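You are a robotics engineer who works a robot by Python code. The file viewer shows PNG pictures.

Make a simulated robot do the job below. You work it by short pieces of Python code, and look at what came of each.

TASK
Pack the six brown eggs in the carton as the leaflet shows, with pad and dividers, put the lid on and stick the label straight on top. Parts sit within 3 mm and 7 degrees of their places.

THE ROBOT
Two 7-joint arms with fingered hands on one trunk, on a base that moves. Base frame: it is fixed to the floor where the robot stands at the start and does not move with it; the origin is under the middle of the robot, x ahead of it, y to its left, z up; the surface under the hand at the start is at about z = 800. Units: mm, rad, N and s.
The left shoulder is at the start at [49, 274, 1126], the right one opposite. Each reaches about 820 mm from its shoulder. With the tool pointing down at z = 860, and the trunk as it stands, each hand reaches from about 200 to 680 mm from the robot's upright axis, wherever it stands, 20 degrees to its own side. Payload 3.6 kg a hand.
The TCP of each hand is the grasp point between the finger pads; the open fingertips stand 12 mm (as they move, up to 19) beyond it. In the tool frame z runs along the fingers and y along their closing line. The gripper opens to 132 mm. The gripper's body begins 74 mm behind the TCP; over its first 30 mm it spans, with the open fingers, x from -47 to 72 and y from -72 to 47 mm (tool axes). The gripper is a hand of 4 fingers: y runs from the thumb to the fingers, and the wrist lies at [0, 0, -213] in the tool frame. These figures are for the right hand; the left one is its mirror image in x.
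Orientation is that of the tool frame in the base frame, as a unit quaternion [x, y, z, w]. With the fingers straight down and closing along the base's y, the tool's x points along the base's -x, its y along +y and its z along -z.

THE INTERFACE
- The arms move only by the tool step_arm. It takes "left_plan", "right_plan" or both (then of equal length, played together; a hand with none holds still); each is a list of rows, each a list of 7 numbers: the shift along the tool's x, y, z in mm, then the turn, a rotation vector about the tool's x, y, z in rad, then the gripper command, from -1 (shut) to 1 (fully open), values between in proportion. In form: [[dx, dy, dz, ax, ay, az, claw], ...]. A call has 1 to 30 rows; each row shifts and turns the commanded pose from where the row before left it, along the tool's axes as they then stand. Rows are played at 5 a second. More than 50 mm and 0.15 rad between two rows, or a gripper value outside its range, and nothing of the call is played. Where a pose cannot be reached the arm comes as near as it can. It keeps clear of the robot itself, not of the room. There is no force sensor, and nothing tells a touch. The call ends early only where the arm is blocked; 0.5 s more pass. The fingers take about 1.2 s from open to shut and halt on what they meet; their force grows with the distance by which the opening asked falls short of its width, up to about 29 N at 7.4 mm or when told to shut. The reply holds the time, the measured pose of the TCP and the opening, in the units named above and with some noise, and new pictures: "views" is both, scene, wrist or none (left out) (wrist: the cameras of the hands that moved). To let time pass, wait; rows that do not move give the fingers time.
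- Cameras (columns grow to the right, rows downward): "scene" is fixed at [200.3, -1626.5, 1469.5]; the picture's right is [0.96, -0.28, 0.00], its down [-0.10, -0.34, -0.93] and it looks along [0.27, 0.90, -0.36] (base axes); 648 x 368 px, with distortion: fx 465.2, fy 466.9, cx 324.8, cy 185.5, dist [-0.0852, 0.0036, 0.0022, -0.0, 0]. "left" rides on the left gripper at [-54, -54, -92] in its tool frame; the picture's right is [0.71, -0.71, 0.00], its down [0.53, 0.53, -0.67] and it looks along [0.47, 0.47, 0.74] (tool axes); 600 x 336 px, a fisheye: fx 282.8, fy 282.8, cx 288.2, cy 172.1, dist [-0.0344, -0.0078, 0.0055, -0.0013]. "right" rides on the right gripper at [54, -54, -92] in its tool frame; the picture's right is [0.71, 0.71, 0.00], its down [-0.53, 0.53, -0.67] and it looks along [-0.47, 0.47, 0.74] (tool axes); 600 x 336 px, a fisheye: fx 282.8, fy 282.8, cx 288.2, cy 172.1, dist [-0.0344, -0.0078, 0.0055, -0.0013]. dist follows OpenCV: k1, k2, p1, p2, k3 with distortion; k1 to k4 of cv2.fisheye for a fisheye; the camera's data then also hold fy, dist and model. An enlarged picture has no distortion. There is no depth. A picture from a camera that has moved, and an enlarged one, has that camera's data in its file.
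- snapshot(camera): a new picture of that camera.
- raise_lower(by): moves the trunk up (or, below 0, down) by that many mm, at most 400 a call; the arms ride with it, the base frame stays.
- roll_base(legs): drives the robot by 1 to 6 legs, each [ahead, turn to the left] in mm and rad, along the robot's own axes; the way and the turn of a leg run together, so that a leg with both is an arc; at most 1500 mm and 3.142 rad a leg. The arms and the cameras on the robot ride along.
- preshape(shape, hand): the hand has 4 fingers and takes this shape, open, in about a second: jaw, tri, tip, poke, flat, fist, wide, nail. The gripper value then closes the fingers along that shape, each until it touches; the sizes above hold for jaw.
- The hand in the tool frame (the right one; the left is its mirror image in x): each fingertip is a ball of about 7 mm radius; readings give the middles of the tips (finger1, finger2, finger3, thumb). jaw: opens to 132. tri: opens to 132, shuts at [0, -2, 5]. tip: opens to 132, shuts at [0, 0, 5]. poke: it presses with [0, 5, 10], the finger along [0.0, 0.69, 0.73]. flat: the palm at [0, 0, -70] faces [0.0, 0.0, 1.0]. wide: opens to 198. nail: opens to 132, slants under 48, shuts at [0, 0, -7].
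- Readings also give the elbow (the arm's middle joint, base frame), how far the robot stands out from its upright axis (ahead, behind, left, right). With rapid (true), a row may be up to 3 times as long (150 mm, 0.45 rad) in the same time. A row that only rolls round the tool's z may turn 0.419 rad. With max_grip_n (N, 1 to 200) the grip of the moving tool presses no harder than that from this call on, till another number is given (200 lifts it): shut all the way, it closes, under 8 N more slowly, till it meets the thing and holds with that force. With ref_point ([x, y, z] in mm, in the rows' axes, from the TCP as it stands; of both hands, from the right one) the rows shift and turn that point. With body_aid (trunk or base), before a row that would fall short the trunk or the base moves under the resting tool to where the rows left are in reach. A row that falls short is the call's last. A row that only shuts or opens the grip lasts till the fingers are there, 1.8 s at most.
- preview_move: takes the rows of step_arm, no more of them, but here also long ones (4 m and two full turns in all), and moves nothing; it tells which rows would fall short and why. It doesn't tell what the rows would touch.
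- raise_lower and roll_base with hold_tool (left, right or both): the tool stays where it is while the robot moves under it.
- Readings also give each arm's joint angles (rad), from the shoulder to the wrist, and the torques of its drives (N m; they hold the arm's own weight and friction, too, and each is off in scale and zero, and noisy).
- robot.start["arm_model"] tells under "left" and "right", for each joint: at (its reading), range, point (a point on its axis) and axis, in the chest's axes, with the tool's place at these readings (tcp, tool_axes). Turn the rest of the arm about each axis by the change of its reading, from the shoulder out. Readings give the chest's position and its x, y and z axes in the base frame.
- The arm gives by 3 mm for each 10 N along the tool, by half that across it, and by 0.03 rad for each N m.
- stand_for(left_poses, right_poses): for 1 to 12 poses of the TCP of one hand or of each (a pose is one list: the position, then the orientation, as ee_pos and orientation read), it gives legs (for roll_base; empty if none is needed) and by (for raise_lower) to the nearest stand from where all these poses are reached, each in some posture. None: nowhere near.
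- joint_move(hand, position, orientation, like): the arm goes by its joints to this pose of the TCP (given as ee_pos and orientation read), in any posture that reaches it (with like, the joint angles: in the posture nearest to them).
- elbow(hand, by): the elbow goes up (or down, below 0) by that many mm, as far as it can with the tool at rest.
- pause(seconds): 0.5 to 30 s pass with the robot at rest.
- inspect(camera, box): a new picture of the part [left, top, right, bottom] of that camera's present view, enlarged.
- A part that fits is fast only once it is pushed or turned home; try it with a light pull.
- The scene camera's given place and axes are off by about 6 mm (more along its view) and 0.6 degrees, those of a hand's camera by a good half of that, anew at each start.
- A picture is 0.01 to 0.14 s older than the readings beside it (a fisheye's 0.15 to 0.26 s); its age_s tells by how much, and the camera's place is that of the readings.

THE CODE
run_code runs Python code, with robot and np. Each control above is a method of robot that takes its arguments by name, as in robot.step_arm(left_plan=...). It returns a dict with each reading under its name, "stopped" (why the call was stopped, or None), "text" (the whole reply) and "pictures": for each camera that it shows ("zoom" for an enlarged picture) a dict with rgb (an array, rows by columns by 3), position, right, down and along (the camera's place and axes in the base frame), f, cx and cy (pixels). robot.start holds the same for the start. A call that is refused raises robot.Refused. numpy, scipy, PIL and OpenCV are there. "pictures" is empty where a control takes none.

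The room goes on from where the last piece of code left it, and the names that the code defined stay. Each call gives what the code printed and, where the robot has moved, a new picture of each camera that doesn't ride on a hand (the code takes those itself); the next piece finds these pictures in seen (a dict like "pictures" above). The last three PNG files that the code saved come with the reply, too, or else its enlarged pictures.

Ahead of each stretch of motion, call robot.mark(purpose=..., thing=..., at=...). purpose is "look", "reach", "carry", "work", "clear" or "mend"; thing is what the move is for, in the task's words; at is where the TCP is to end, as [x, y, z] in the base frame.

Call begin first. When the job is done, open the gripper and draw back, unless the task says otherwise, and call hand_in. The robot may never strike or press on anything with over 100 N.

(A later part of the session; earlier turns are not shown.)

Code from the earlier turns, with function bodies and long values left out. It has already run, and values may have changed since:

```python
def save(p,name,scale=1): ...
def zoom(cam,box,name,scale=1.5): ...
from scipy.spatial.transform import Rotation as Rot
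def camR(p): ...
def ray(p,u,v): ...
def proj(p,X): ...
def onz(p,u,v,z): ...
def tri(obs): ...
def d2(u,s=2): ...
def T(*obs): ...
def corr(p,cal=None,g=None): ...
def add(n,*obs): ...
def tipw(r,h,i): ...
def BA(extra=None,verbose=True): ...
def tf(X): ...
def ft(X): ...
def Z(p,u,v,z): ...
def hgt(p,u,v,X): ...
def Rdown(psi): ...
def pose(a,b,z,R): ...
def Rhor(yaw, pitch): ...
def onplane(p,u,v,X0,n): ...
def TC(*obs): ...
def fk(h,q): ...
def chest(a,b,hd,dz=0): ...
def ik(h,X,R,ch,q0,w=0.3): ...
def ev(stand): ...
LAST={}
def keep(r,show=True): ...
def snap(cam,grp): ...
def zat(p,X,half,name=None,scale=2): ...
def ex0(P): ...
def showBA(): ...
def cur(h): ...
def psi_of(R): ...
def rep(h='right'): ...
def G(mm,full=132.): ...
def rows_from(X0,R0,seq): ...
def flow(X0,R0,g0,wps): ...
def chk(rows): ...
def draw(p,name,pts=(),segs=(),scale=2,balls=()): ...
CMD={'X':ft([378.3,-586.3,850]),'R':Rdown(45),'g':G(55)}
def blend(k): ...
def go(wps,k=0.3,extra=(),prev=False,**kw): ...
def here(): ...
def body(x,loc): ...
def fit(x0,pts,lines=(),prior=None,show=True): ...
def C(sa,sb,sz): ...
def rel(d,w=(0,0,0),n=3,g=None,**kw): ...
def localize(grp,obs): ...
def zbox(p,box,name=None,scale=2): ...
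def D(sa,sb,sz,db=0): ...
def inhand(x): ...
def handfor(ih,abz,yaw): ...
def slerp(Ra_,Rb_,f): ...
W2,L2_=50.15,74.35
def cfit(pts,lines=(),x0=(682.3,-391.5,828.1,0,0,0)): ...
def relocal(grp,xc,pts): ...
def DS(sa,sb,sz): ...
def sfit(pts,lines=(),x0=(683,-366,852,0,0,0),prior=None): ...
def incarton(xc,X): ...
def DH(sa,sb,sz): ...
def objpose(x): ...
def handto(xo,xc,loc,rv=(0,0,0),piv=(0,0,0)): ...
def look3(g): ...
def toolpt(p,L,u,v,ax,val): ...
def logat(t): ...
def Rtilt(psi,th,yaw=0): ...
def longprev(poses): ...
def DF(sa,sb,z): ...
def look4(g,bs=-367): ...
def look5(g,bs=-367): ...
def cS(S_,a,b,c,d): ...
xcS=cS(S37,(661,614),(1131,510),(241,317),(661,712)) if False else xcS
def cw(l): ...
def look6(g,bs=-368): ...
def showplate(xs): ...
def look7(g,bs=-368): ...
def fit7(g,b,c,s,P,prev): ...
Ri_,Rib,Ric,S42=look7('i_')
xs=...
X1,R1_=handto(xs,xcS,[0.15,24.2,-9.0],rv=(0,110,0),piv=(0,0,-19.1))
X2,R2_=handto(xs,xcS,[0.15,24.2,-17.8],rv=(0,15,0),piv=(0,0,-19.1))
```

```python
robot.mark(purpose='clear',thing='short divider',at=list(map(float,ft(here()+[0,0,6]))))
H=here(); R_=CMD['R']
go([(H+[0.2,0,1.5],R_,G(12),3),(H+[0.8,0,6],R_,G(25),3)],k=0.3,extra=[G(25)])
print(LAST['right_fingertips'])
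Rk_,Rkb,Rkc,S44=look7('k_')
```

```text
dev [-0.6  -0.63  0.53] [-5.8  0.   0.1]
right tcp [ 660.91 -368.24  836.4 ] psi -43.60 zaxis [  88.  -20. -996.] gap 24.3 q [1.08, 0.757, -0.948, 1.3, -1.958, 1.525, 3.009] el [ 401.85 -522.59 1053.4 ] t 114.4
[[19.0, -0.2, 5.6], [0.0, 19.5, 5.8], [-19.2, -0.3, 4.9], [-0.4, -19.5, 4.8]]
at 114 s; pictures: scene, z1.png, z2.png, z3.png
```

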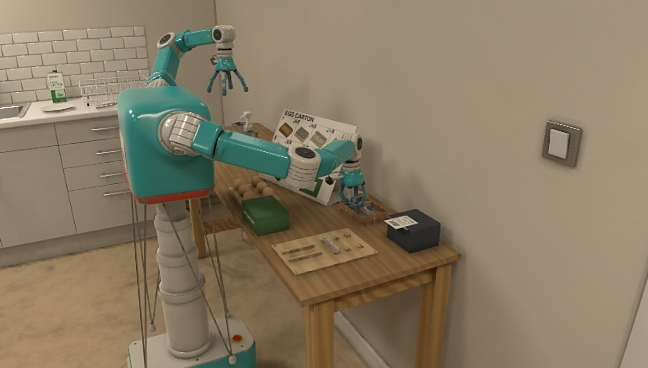

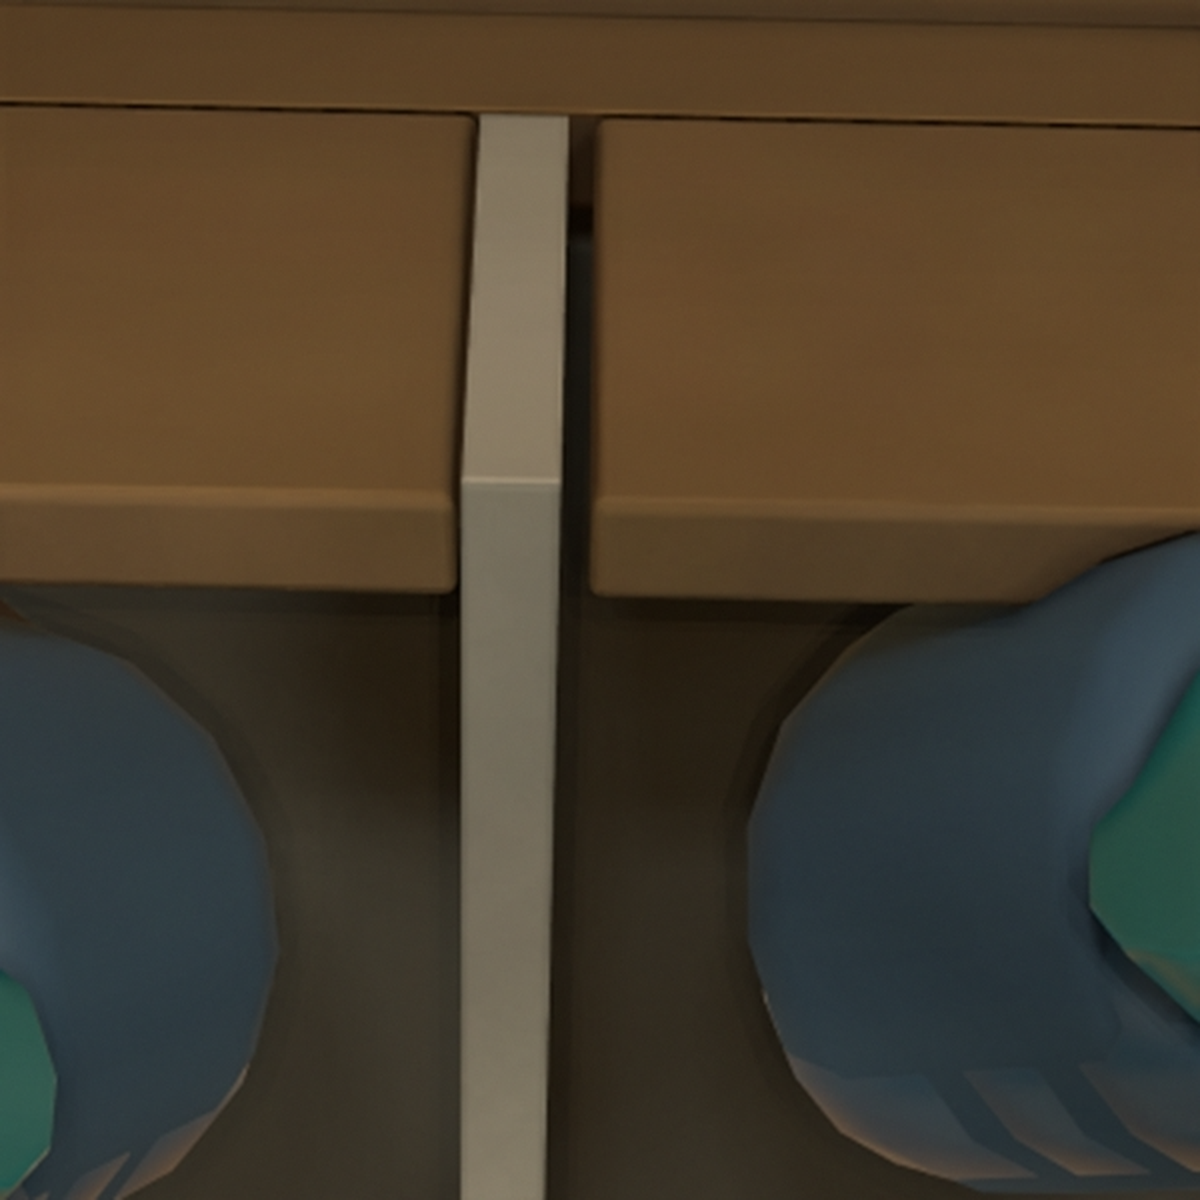

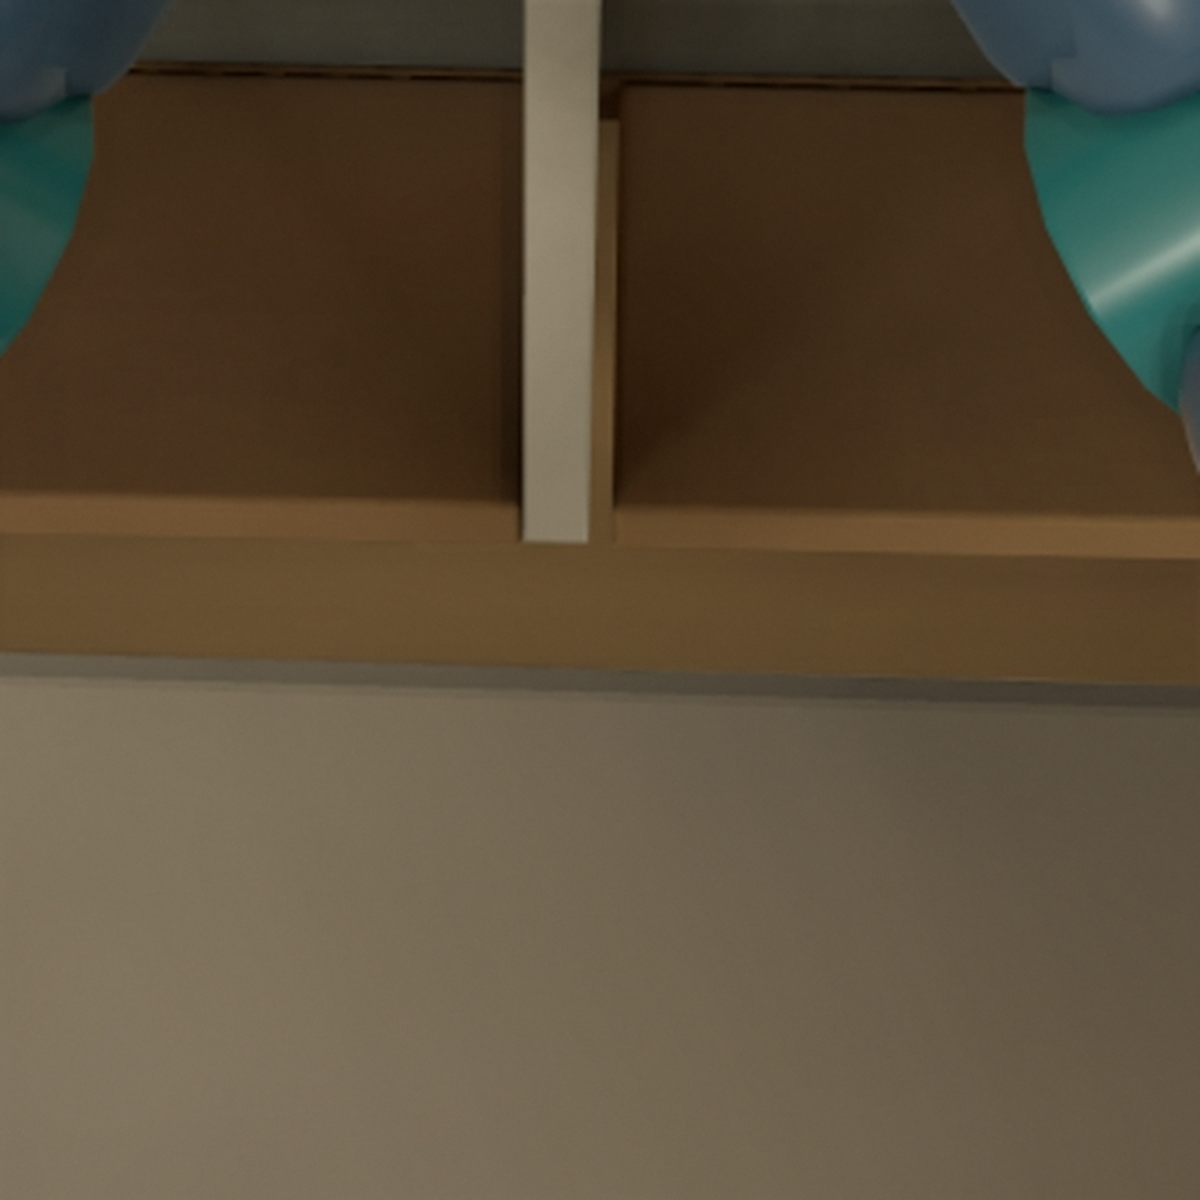

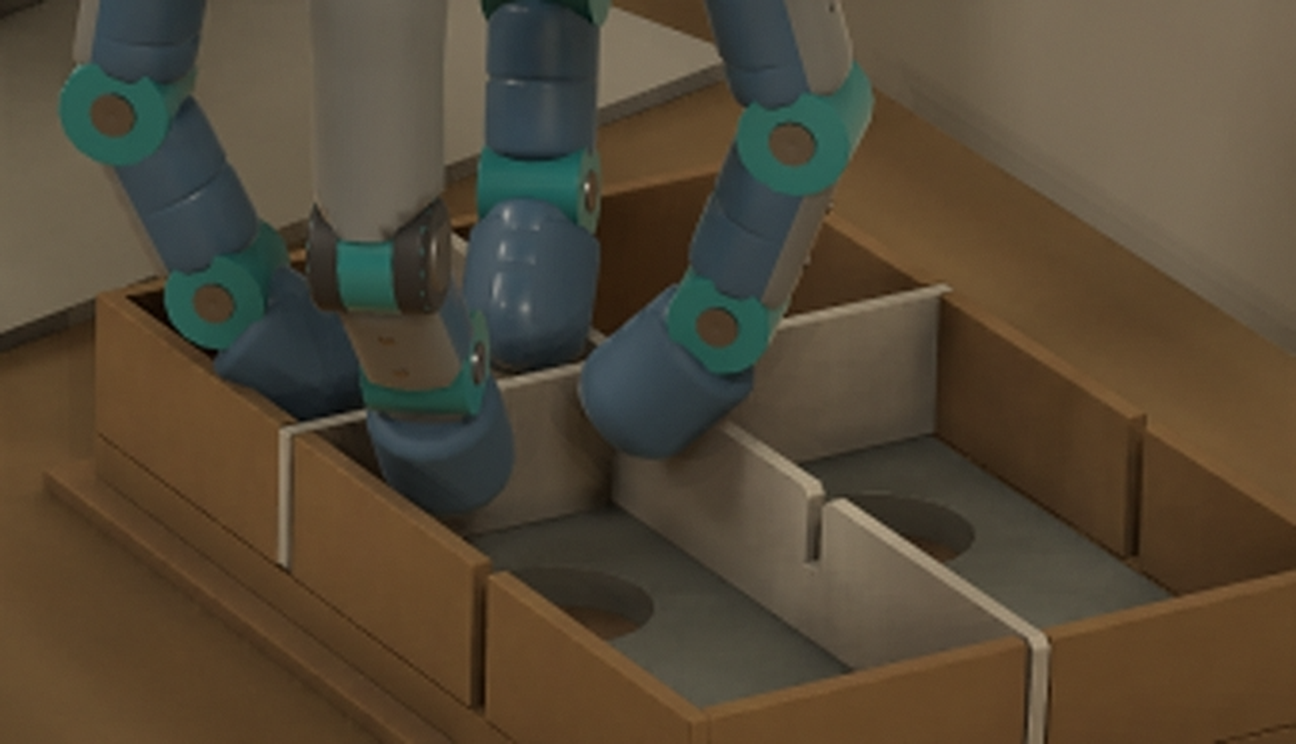

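```python
H=here(); R_=CMD['R']; Xg=np.array([469.6,-584.5,827.3]); Rg=Rdown(45)
robot.mark(purpose='reach',thing='short divider',at=list(map(float,ft(Xg))))
wps=[(H+[-1,0,18],slerp(R_,Rg,0.02),G(25),2),([610,-425,880],slerp(R_,Rg,0.33),G(24),5),([485,-568,862],slerp(R_,Rg,0.92),G(21),8),([469.6,-584.5,842],Rg,G(21),3),(Xg,Rg,G(21),3)]
go(wps,prev=True)
```

```text
rows 21 max step 28.7 max turn 0.133
every row is in reach
right fingertips at the last pose, as now bent (base frame): [[551.0, -510.0, 821.0], [547.0, -483.0, 820.0], [573.0, -478.0, 821.0], [578.0, -505.0, 821.0]]
at 114 s; pictures: scene
```

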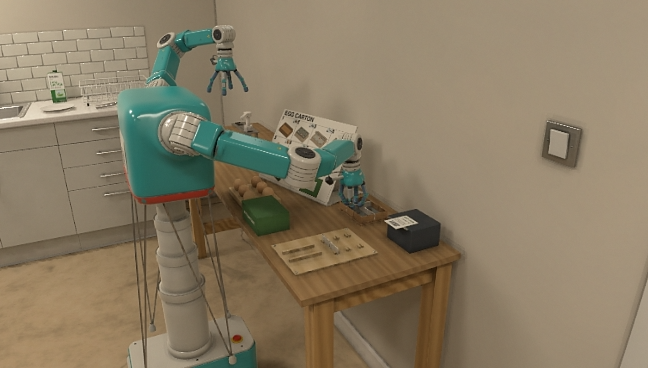

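```python
go(wps,k=0.3,extra=[G(21)])
print(LAST['right_fingertips'])
Rl_=snap('right','l_'); Rla=zat(Rl_,ft([469.6,-580,820]),90,'z1.png')
S=snap('scene','s'); S45=zat(S,ft([469.6,-575,825]),18,'z2.png'); S46=zat(S,ft([682,-390,820]),18,'z3.png')
```

```text
dev [-1.36  0.51 -2.  ] [-1.3 -2.5 -3.1]
right tcp [ 468.24 -583.99  825.3 ] psi 44.82 zaxis [    3.    -1. -1000.] gap 21.4 q [0.574, 1.552, -0.852, 1.855, -1.648, 1.237, 1.255] el [ 209.86 -679.99 1137.2 ] t 118.9
[[17.9, -0.2, 4.8], [-0.8, 18.2, 4.1], [-18.0, 0.1, 4.8], [0.0, -17.1, 5.6]]
at 119 s; pictures: scene, z1.png, z2.png, z3.png
```

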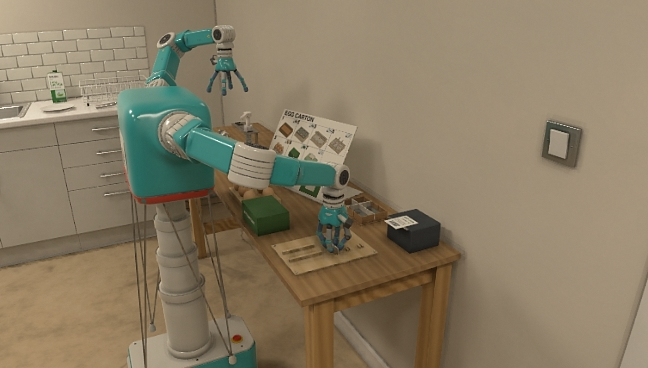

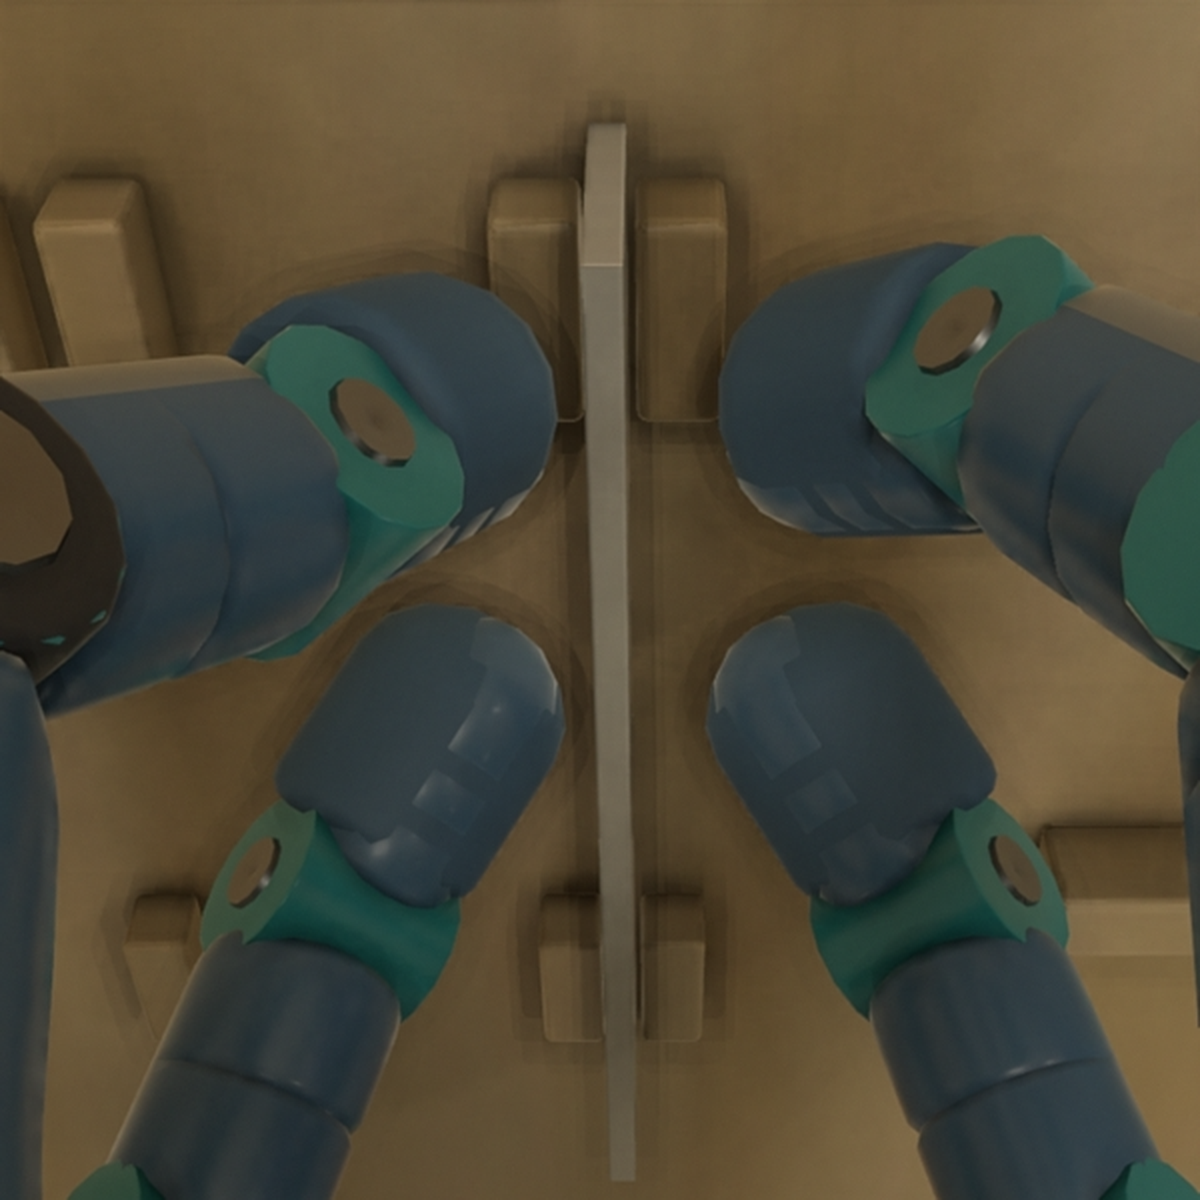

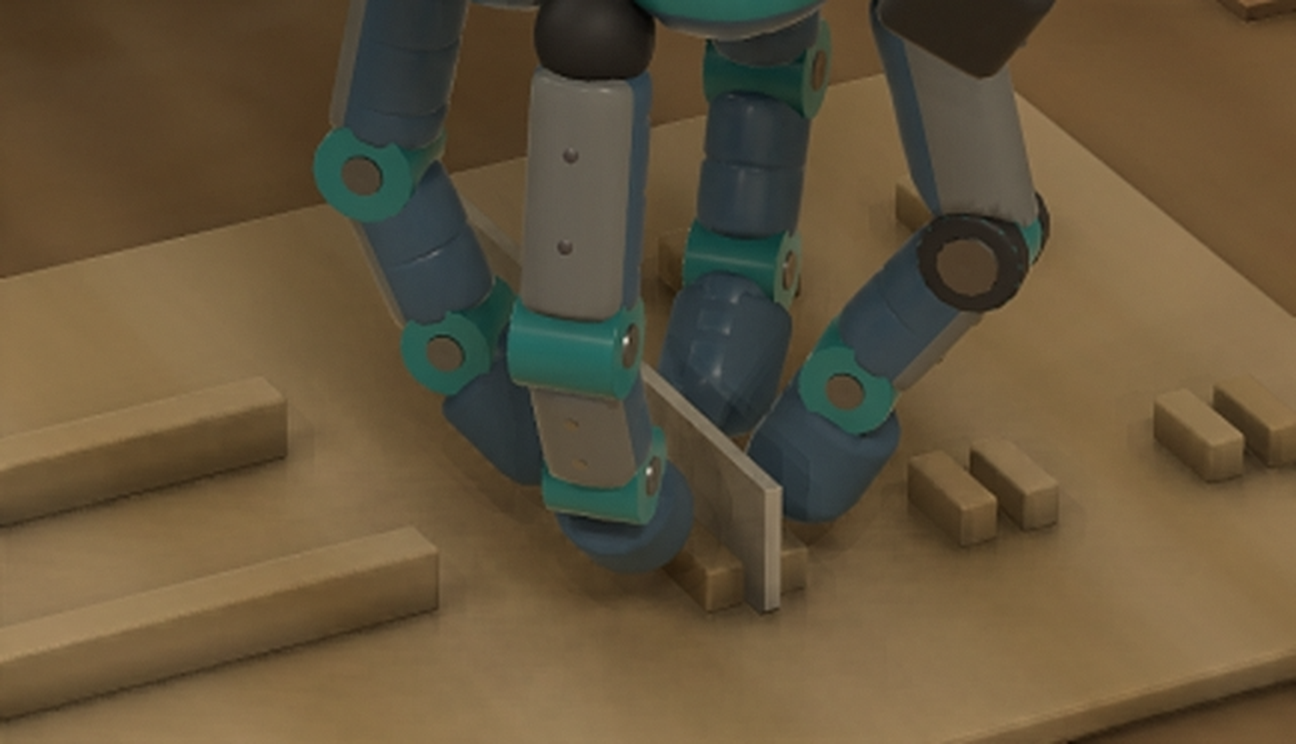

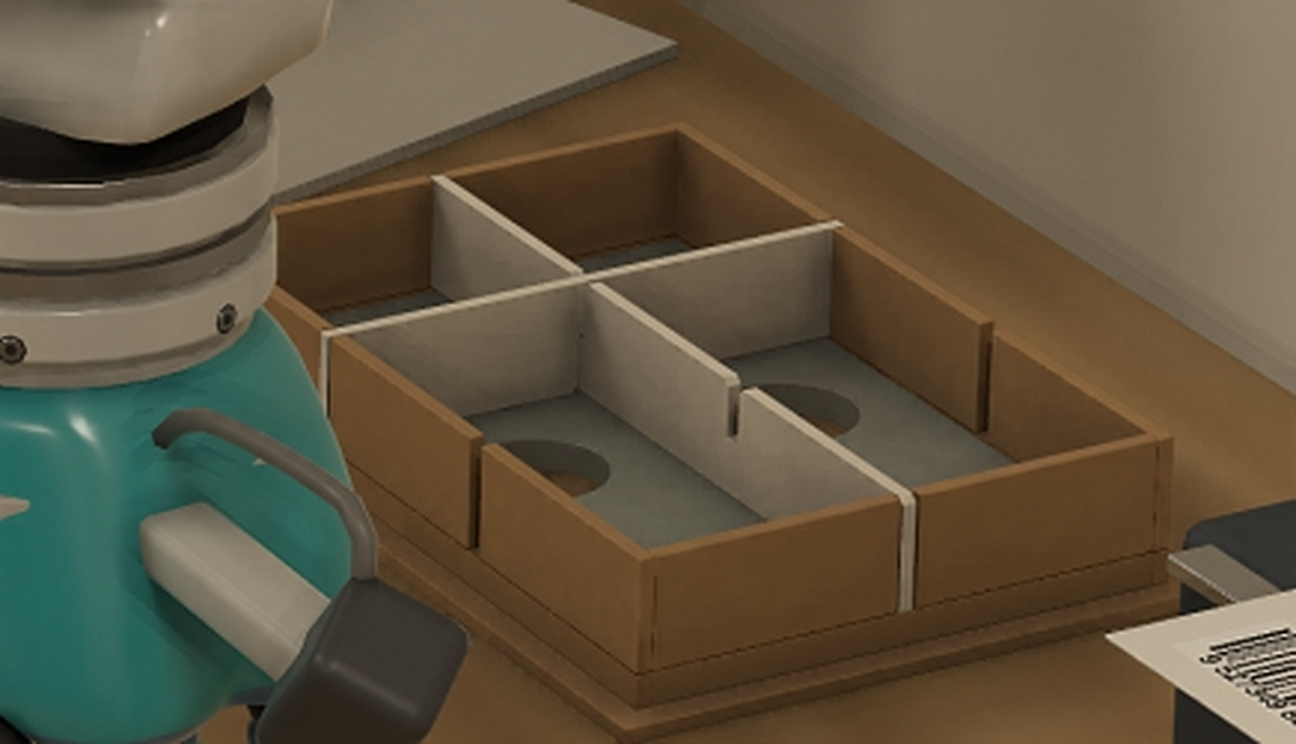

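```python
sp=[(Rla,583,264,DF(-1,-1,0)),(Rla,622,264,DF(-1,1,0)),(Rla,589,124,DF(-1,-1,19.1)),(Rla,625,124,DF(-1,1,19.1)),(Rla,611,1180,DF(1,-1,0)),(Rla,635,1180,DF(1,1,0))]
x2=fit([469.6,-561,825,0,0,1570.8],sp,prior=lambda x:[x[3]/3,x[4]/3])
print('tips in plate',[incarton(x2,tipw(LAST,'right',i)) for i in range(4)],'tcp',incarton(x2,cur('right')[0]))
print(x2[5]-1570.8,'hand yaw',np.radians(psi_of(cur('right')[1])-45)*1000)
xc3=fit([683,-392,828.1,0,0,0],[(S46,641,563,[-W2,-L2_,0]),(S46,1173,438,[W2,-L2_,0]),(S46,681,122,[W2,L2_,0]),(S46,641,676,[-W2,-L2_,-19.8])],prior=lambda x:[x[3]/.01,x[4]/.01,(x[2]-828.1)/.01])
```

```text
fit [ 469.27 -559.91  823.68    2.79   -3.85 1570.13] 
 res [-1.7  1.1  0.9  1.1 -0.5 -0.9  0.9 -1.  -0.6 -0.2  0.6 -0.2  0.9 -1.3] 
 sd [0.11 0.31 0.42 4.27 5.24 2.1 ]
tips in plate [array([-36.86,  13.56,  -3.03]), array([-10.63,  13.28,  -2.47]), array([-11.33, -11.68,  -3.12]), array([-36.22, -11.05,  -3.79])] tcp [-24.07   1.02   1.72]
-0.6705847825883211 hand yaw -3.1437731205857498
fit [ 682.83 -391.8   828.1     0.     -0.     16.8 ] 
 res [ 0.7 -0.7  0.2 -0.2 -0.1  1.4 -1.   0.   0.  -0.   0. ] 
 sd [0.3  0.4  0.01 0.01 0.01 2.54]
at 119 s; pictures: none, as the robot has not moved
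```

```python
rel([1.7,0,0.5],(0,0,6),n=2,k=0,extra=[-1,-1],max_grip_n=8)
print(LAST['right_fingertips'])
Rm_=snap('right','m_'); Rma=zat(Rm_,ft([469.6,-580,820]),90,'z1.png')
S47=zat(snap('scene','s'),ft([469.6,-575,825]),18,'z2.png')
```

```text
dev [-0.59 -0.01 -1.2 ] [ 1.  -1.2 -2. ]
right tcp [ 470.3  -584.35  826.  ] psi 45.18 zaxis [    2.     1. -1000.] gap 3.4 q [0.581, 1.545, -0.852, 1.848, -1.649, 1.244, 1.244] el [ 213.95 -679.28 1136.7 ] t 121.0
[[7.8, 0.3, 4.6], [0.5, 8.0, 4.5], [-7.5, 0.6, 5.0], [0.4, -7.6, 5.1]]
at 121 s; pictures: scene, z1.png, z2.png
```

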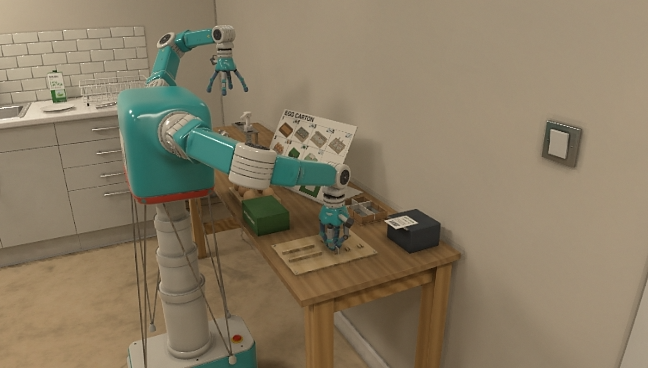

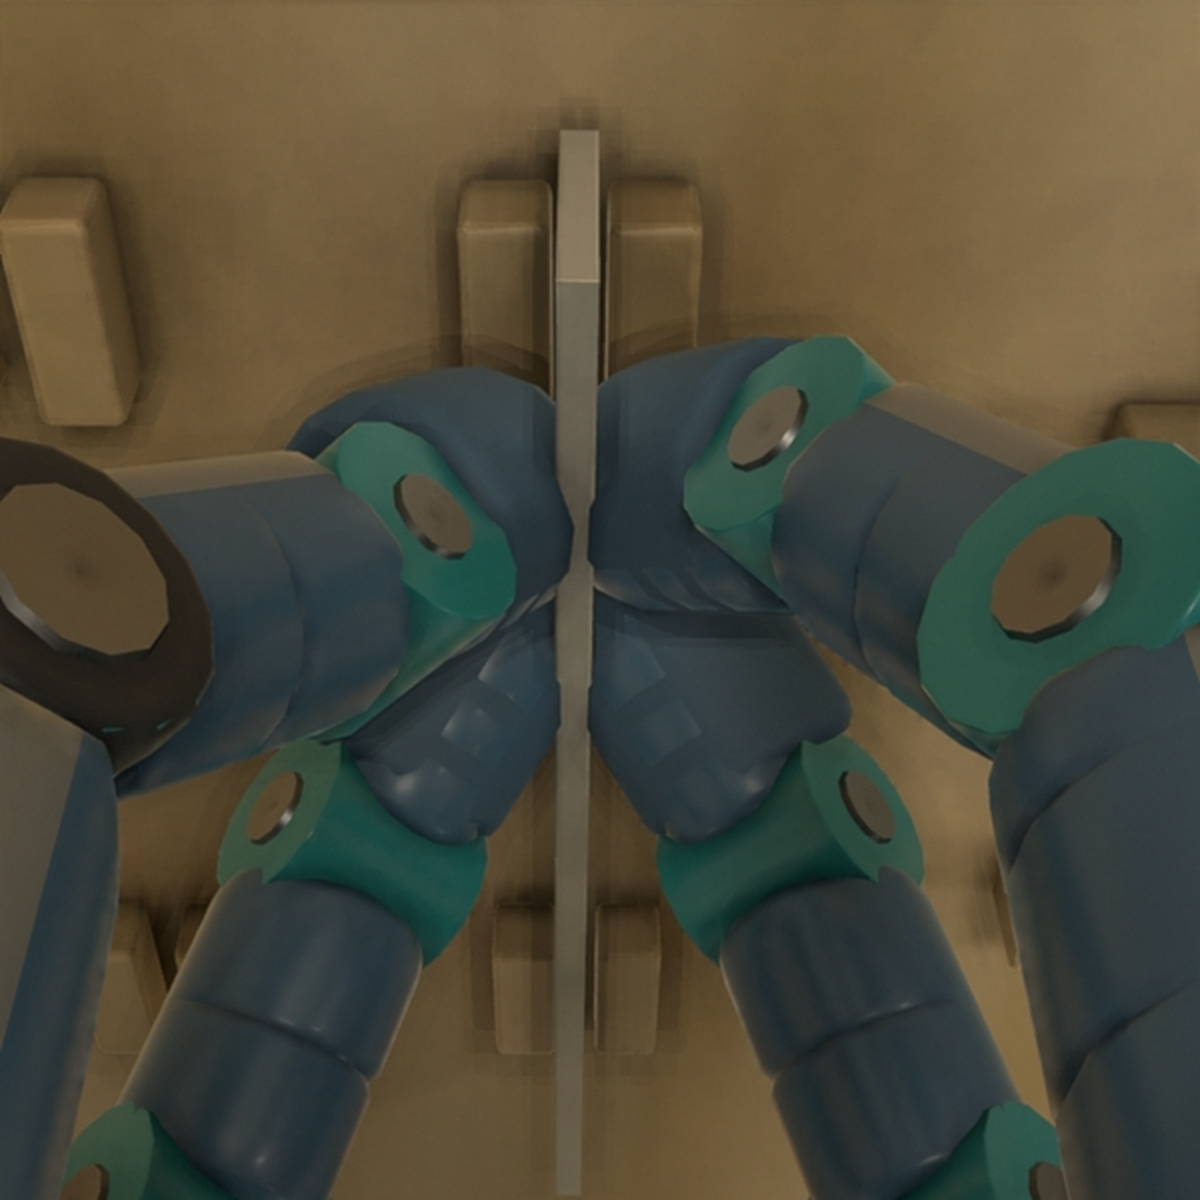

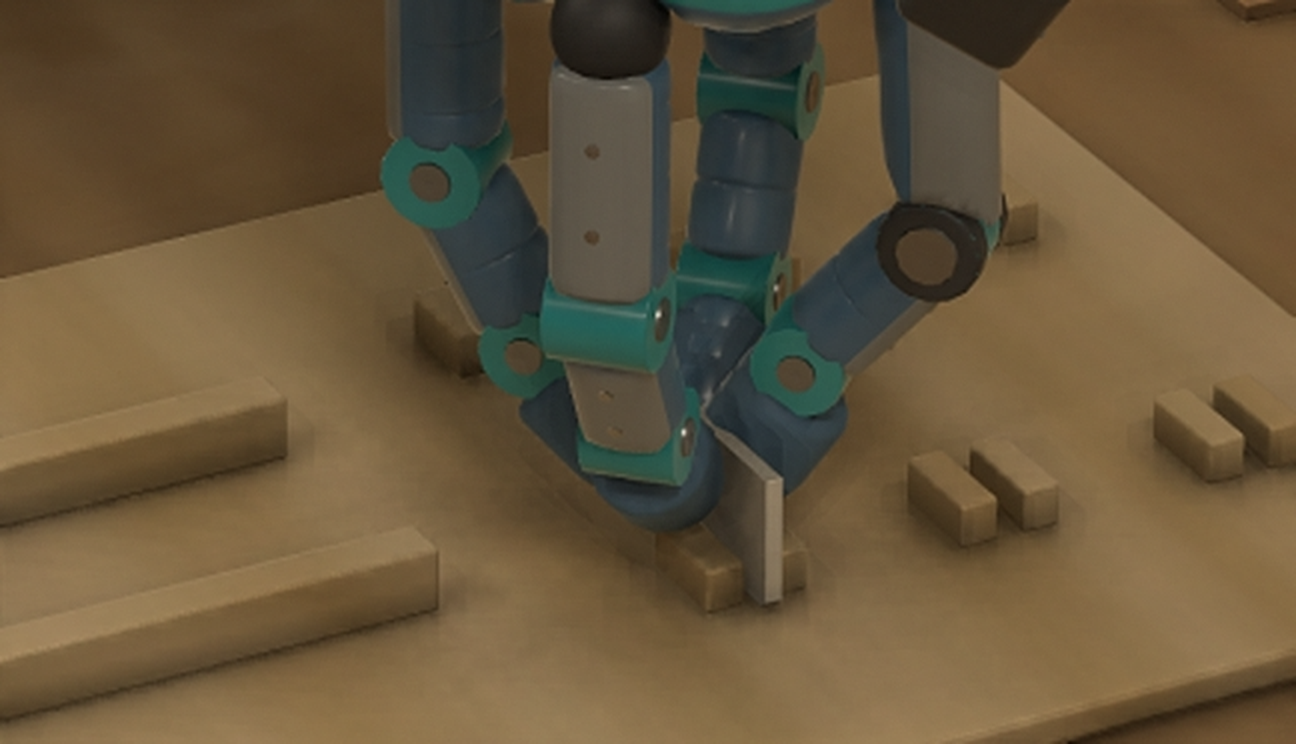

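```python
sp=[(Rma,558,280,DF(-1,-1,0)),(Rma,598,280,DF(-1,1,0)),(Rma,561,130,DF(-1,-1,19.1)),(Rma,599,130,DF(-1,1,19.1)),(Rma,557,1195,DF(1,-1,0)),(Rma,582,1195,DF(1,1,0))]
x2=fit([469.6,-561,825,0,0,1570.8],sp,prior=lambda x:[x[3]/10,x[4]/10])
print('tcp',incarton(x2,cur('right')[0]))
xcS=xc3
# hand pose (as read) -> commanded
Xr,Rr=cur('right'); Po,Ro=objpose(x2)
def handabs(Xr,Rr,xo,xc,loc,rv=(0,0,0),piv=(0,0,0)):
    Po,Ro=objpose(xo); Pc,Rc_=objpose(xc); Rn=Rc_*Rot.from_rotvec(np.array(rv)/1000); Pn=Pc+Rc_.apply(loc)-Rn.apply(piv)
    dR=Rn*Ro.inv(); return tf(Pn+dR.apply(Xr-Po)),dR*Rr
Xh,Rh=handabs(Xr,Rr,x2,xcS,[0,-24.25,5.0],piv=(0,0,-19.1)); print(Xh,psi_of(Rh),tf(Rh.apply([0,0,1])))
H=here(); R_=CMD['R']
wps=[(H+[0,0,14],R_,-1,3),([520,-540,874],slerp(R_,Rh,0.27),-1,4),([640,-430,872],slerp(R_,Rh,0.9),-1,8),(Xh+[0,0,6],Rh,-1,3),(Xh,Rh,-1,2)]
go(wps,prev=True)
Xe,Re=handabs(Xr,Rr,x2,xcS,[0,-24.25,-18],piv=(0,0,-19.1))
print(robot.start['arm_model']['right'])
```

```text
fit [ 471.34 -559.02  824.69    2.27    2.12 1565.62] 
 res [-0.9 -0.2  1.7  0.1 -0.5 -0.   0.2  0.2 -0.4 -0.1  0.5  0.   0.2  0.2] 
 sd [0.1  0.27 0.37 6.08 6.   1.99]
tcp [-25.34   0.91   1.31]
[ 657.89 -415.56  853.51] -43.56345291932735 [ 0. -0. -1.]
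rows 20 max step 23.7 max turn 0.14
every row is in reach
right fingertips at the last pose, as now bent (base frame): [[713.0, -291.0, 848.0], [724.0, -289.0, 848.0], [726.0, -300.0, 849.0], [715.0, -302.0, 848.0]]
{'at': [1.19555, 1.44217, -0.45483, 2.22146, -1.08786, 1.97135, 2.75954], 'range': [[-1.15192, 2.96706], [-0.40143, 2.56563], [-2.56563, 2.56563], [0.03491, 2.51327], [-2.86234, 2.86234], [-2.00713, 2.00713], [-3.00197, 3.00197]], 'point': [[19.0, -214.5, 1.5], [37.7, -278.8, 13.7], [73.9, -364.3, 25.2], [178.7, -552.9, 69.9], [229.9, -488.7, 120.9], [293.2, -321.3, 200.6], [295.9, -321.3, 145.6]], 'axis': [[-0.0003, -0.9553, 0.2956], [-0.3657, -0.275, -0.8892], [0.3866, -0.9139, 0.1236], [-0.5998, -0.1474, 0.7864], [0.3232, 0.8545, 0.4067], [-0.9268, 0.3727, -0.0465], [0.0501, 0.0, -0.9987]], 'slides': [False, False, False, False, False, False, False], 'tcp': [303.8, -321.3, -12.1], 'tool_axes': [[-0.9987, -0.0001, -0.0501], [-0.0001, 1.0, 0.0], [0.0501, 0.0, -0.9987]]}
at 121 s; pictures: scene
```

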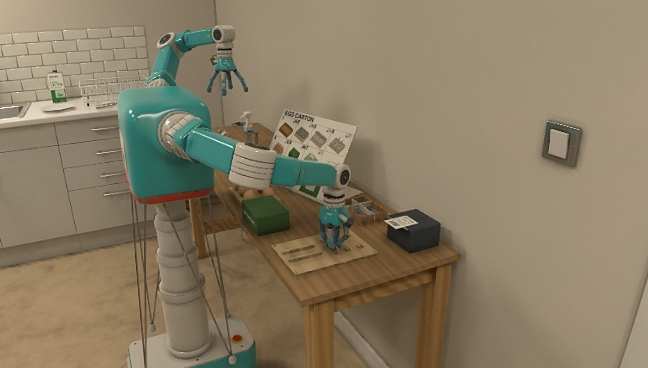

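```python
Xh=Xh+[-0.8,0,0]
wps=[(H+[0,0,14],R_,-1,3),([520,-540,874],slerp(R_,Rh,0.27),-1,4),([640,-430,872],slerp(R_,Rh,0.9),-1,8),(Xh+[0,0,6],Rh,-1,3),(Xh,Rh,-1,2)]
robot.mark(purpose='carry',thing='short divider',at=list(map(float,ft(Xe))))
go(wps,k=0.3,extra=[-1])
def look8(g,bs=-416.5):
    P=snap('right',g); b=zat(P,ft([635,bs,832]),40,'z1.png'); c=zat(P,ft([733,bs+1.5,835]),35,'z2.png')
    s=zat(snap('scene','s'),ft([683,bs,830]),14,'z3.png'); return P,b,c,s
Rn_,Rnb,Rnc,S48=look8('n_')
```

```text
dev [-1.72  0.68  1.09] [ 2.  -4.7  2.6]
right tcp [ 655.37 -414.88  854.6 ] psi -43.41 zaxis [    5.    -3. -1000.] gap 3.4 q [1.093, 0.827, -0.915, 1.229, -1.861, 1.592, 2.871] el [ 394.26 -538.63 1069.  ] t 125.7
at 126 s; pictures: scene, z1.png, z2.png, z3.png
```

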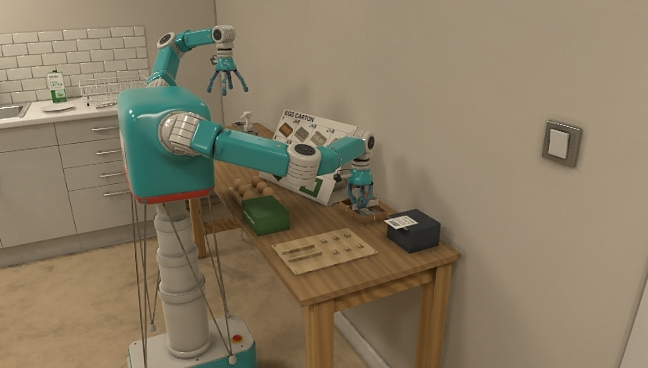

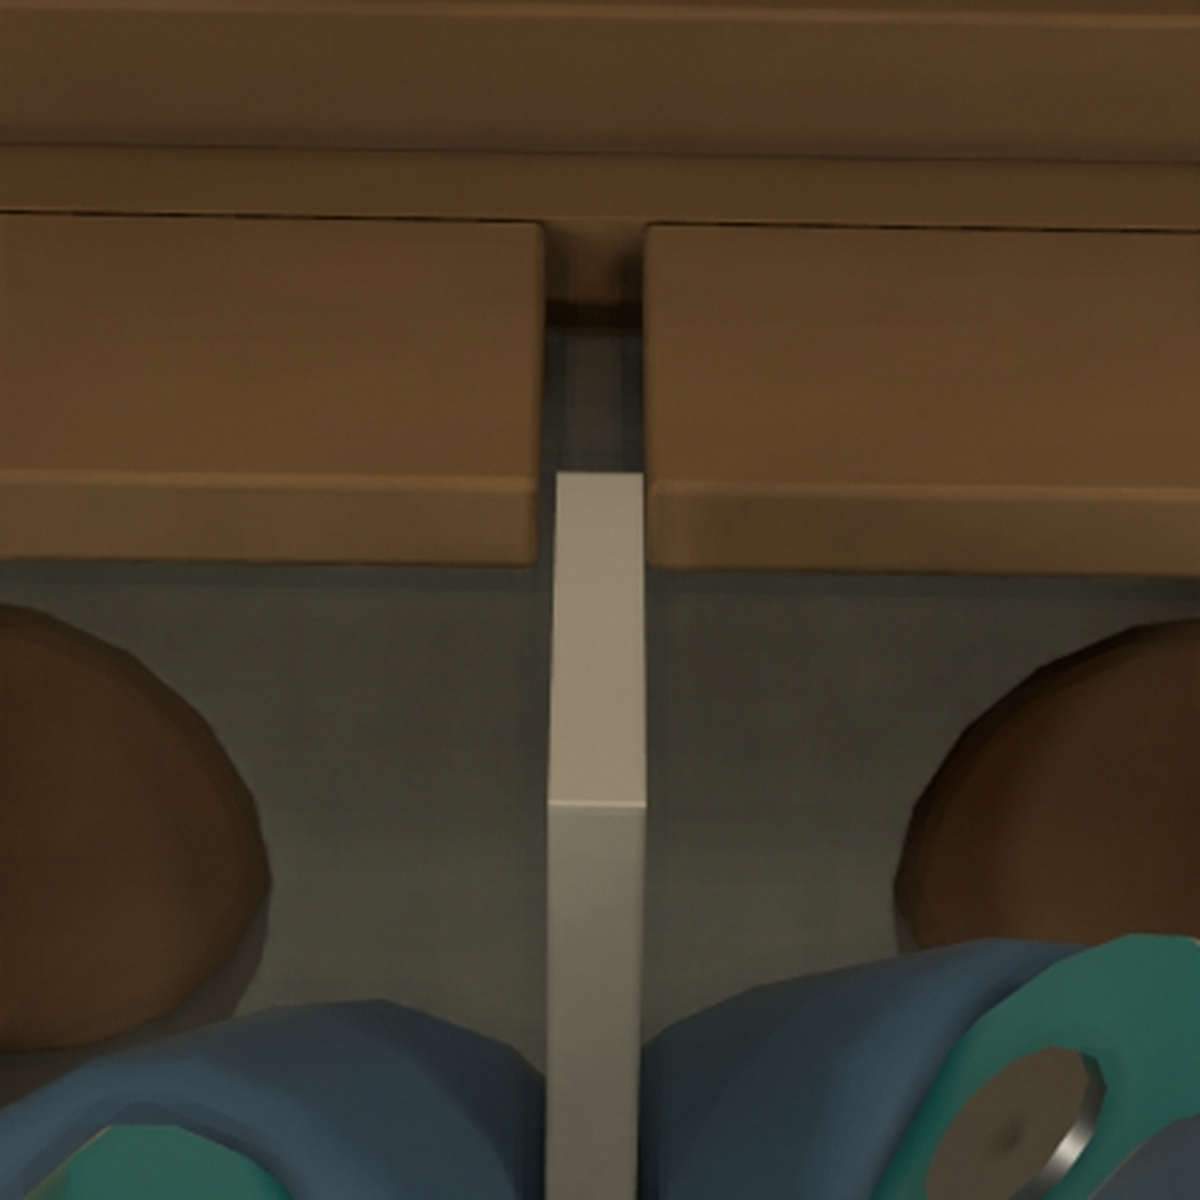

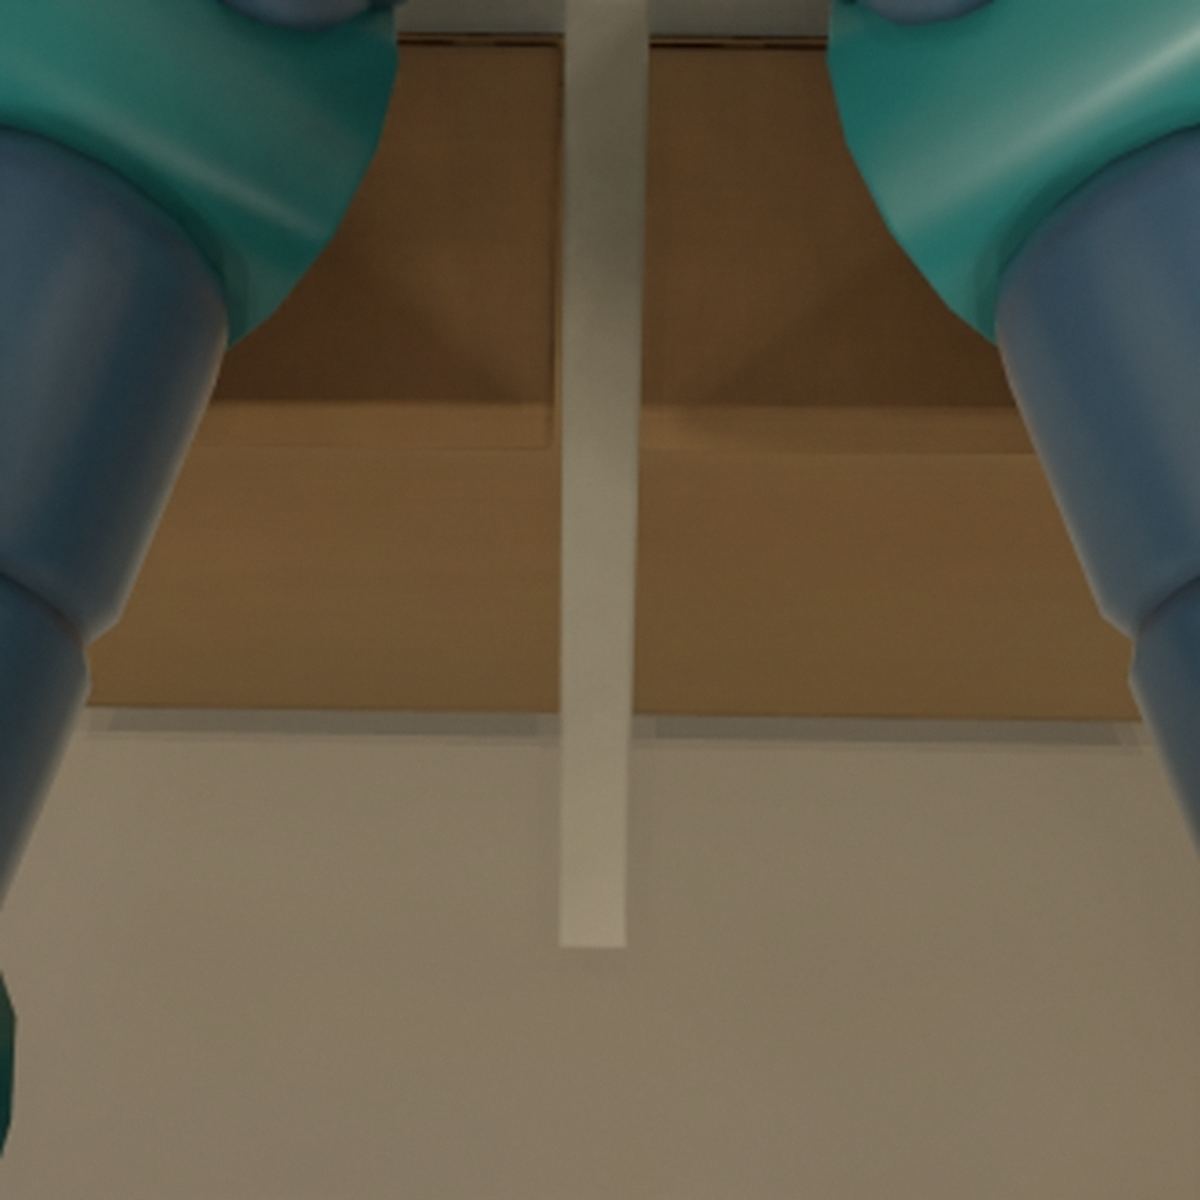

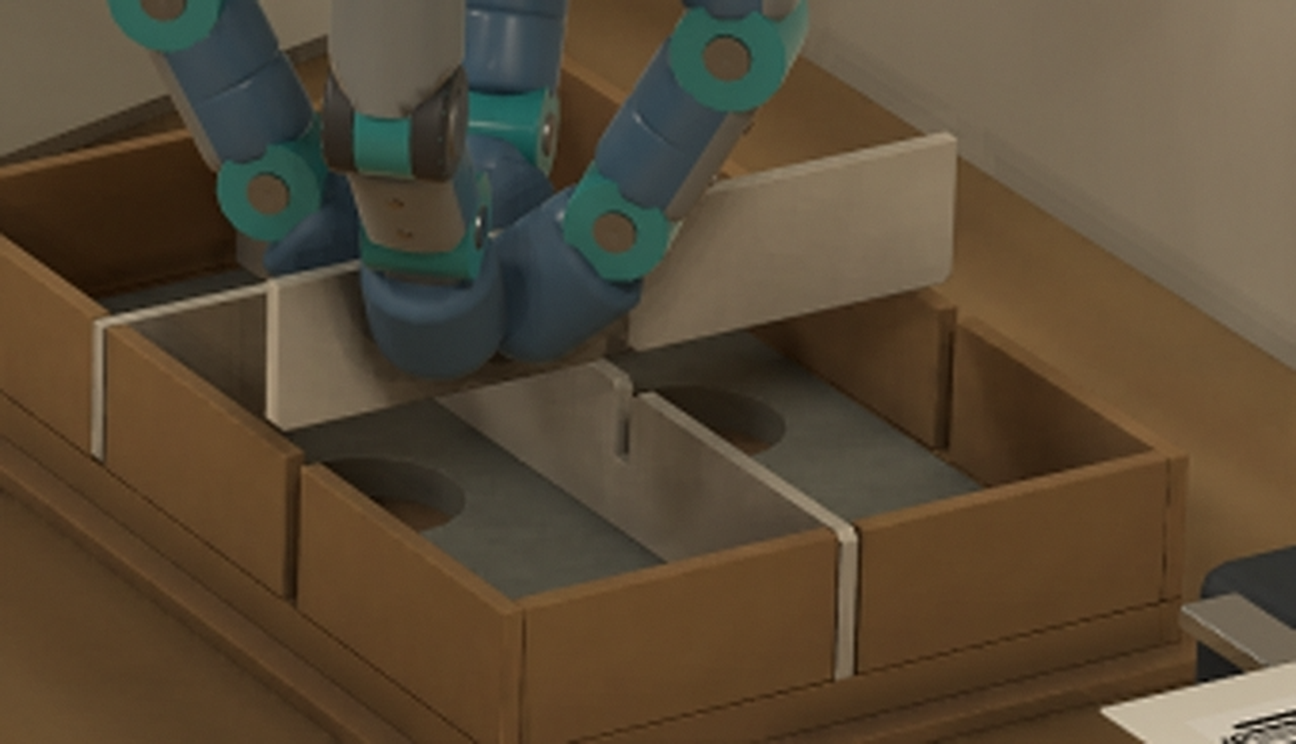

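```python
def fit8(g,b,c,s,P,prev,B=-24.25,hh=18.6):
    cp=[(b,*P['il'],[-W2+3,B-1.7,0]),(b,*P['ir'],[-W2+3,B+1.7,0]),(b,*P['bl'],[-W2,B-1.7,-19.8]),(b,*P['br'],[-W2,B+1.7,-19.8]),
        (b,*P['ol'],[-W2,B-1.7,0]),(b,*P['or'],[-W2,B+1.7,0])]+[(c,*P[k],l) for k,l in (('fl',[W2,B-1.7,0]),('fr',[W2,B+1.7,0]),('fbl',[W2-3,B-1.7,-19.8]),('fb',[W2-3,B+1.7,-19.8])) if k in P]
    relocal(g,xcS,cp)
    sp=[(b,*P['ptl'],DF(-1,-1,0)),(b,*P['ptr'],DF(-1,1,0)),(b,*P['pbl'],DF(-1,-1,hh)),(b,*P['pbr'],DF(-1,1,hh)),
        (c,*P['pfl'],DF(1,-1,0)),(c,*P['pfr'],DF(1,1,0))]+[(s,*P[k],l) for k,l in (('snt',DF(-1,-1,0)),('snb',DF(-1,-1,hh)),('sft',DF(1,-1,0)),('sfb',DF(1,-1,hh))) if k in P]
    x=fit(prev,sp); showplate(x); return x
for l in ([-W2,-24.25-1.7,0],[-W2,-24.25+1.7,0],[W2,-24.25-1.7,0],[W2-3,-24.25-1.7,0],[-W2,-L2_,0],[W2,-L2_,0]): print((proj(corr(S48),body(xcS,l))[0]+.5)*2-.5)
xs=fit8('n_',Rnb,Rnc,S48,dict(il=(537,566),ir=(648,568),bl=(544,221),br=(645,223),ol=(539,479),**{'or':(649,480)},fl=(551,449),fbl=(562,42),
   ptl=(548,803),ptr=(646,804),pbl=(557,472),pbr=(643,473),pfl=(560,946),pfr=(625,947),snt=(279,288),snb=(277,423),sft=(956,139),sfb=(951,270)),[682,-416,852,0,0,16])
```

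```text
[301.58 469.83]
[287.58 459.9 ]
[971.56 318.68]
[952.05 323.08]
[506.48 615.2 ]
[1188.03  456.09]
loc [ 2.33 -0.02 -0.23 -0.55  6.31  2.48] [ 0.6  1.4 -0.7  1.2  0.8 -0.6 -0.6 -0.9 -0.3 -0.2 -0.2  0.1  1.9 -0.2 -0.5 -0.4]
fit [ 679.86 -416.04  853.16    2.68    3.2    16.07] 
 res [-0.9  0.1  1.2  0.4 -0.9 -0.4  0.9 -0.2 -1.2  0.5  1.3  0.3  0.7  0.2 -0.1  1.1 -0.4  2.4 -1.1  3.7] 
 sd [0.09 0.06 0.12 4.74 1.34 1.2 ]
[-50.12, 0, 0] [-53.5  -24.14  25.22]
[-50.12, 0, -19.1] [-53.56 -24.09   6.12]
[0, 0, 0] [ -3.38 -24.18  25.06]
[0, 0, -19.1] [ -3.44 -24.13   5.96]
[50.12, 0, 0] [ 46.74 -24.22  24.9 ]
[50.12, 0, -19.1] [ 46.68 -24.16   5.81]
at 126 s; pictures: none, as the robot has not moved
```

```python
X1,R1_=handto(xs,xcS,[0.1,-24.25,1.3],rv=(0,0,0),piv=(0,0,-19.1)); print(X1-here(),tf((R1_*CMD['R'].inv()).as_rotvec())*1000)
go([(X1,CMD['R'],-1,3)],k=0,extra=[-1])
Ro_,Rob,Roc,S49=look8('o_')
```

```text
[ 3.48 -0.03 -4.74] [-2.66 -3.22  0.73]
dev [-0.91  1.16 -0.7 ] [ 1.4 -3.3  1.8]
right tcp [ 659.14 -414.22  848.4 ] psi -43.41 zaxis [    5.    -3. -1000.] gap 3.3 q [1.094, 0.813, -0.92, 1.201, -1.866, 1.581, 2.857] el [ 395.9  -535.06 1067.3 ] t 127.0
at 127 s; pictures: scene, z1.png, z2.png, z3.png
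```

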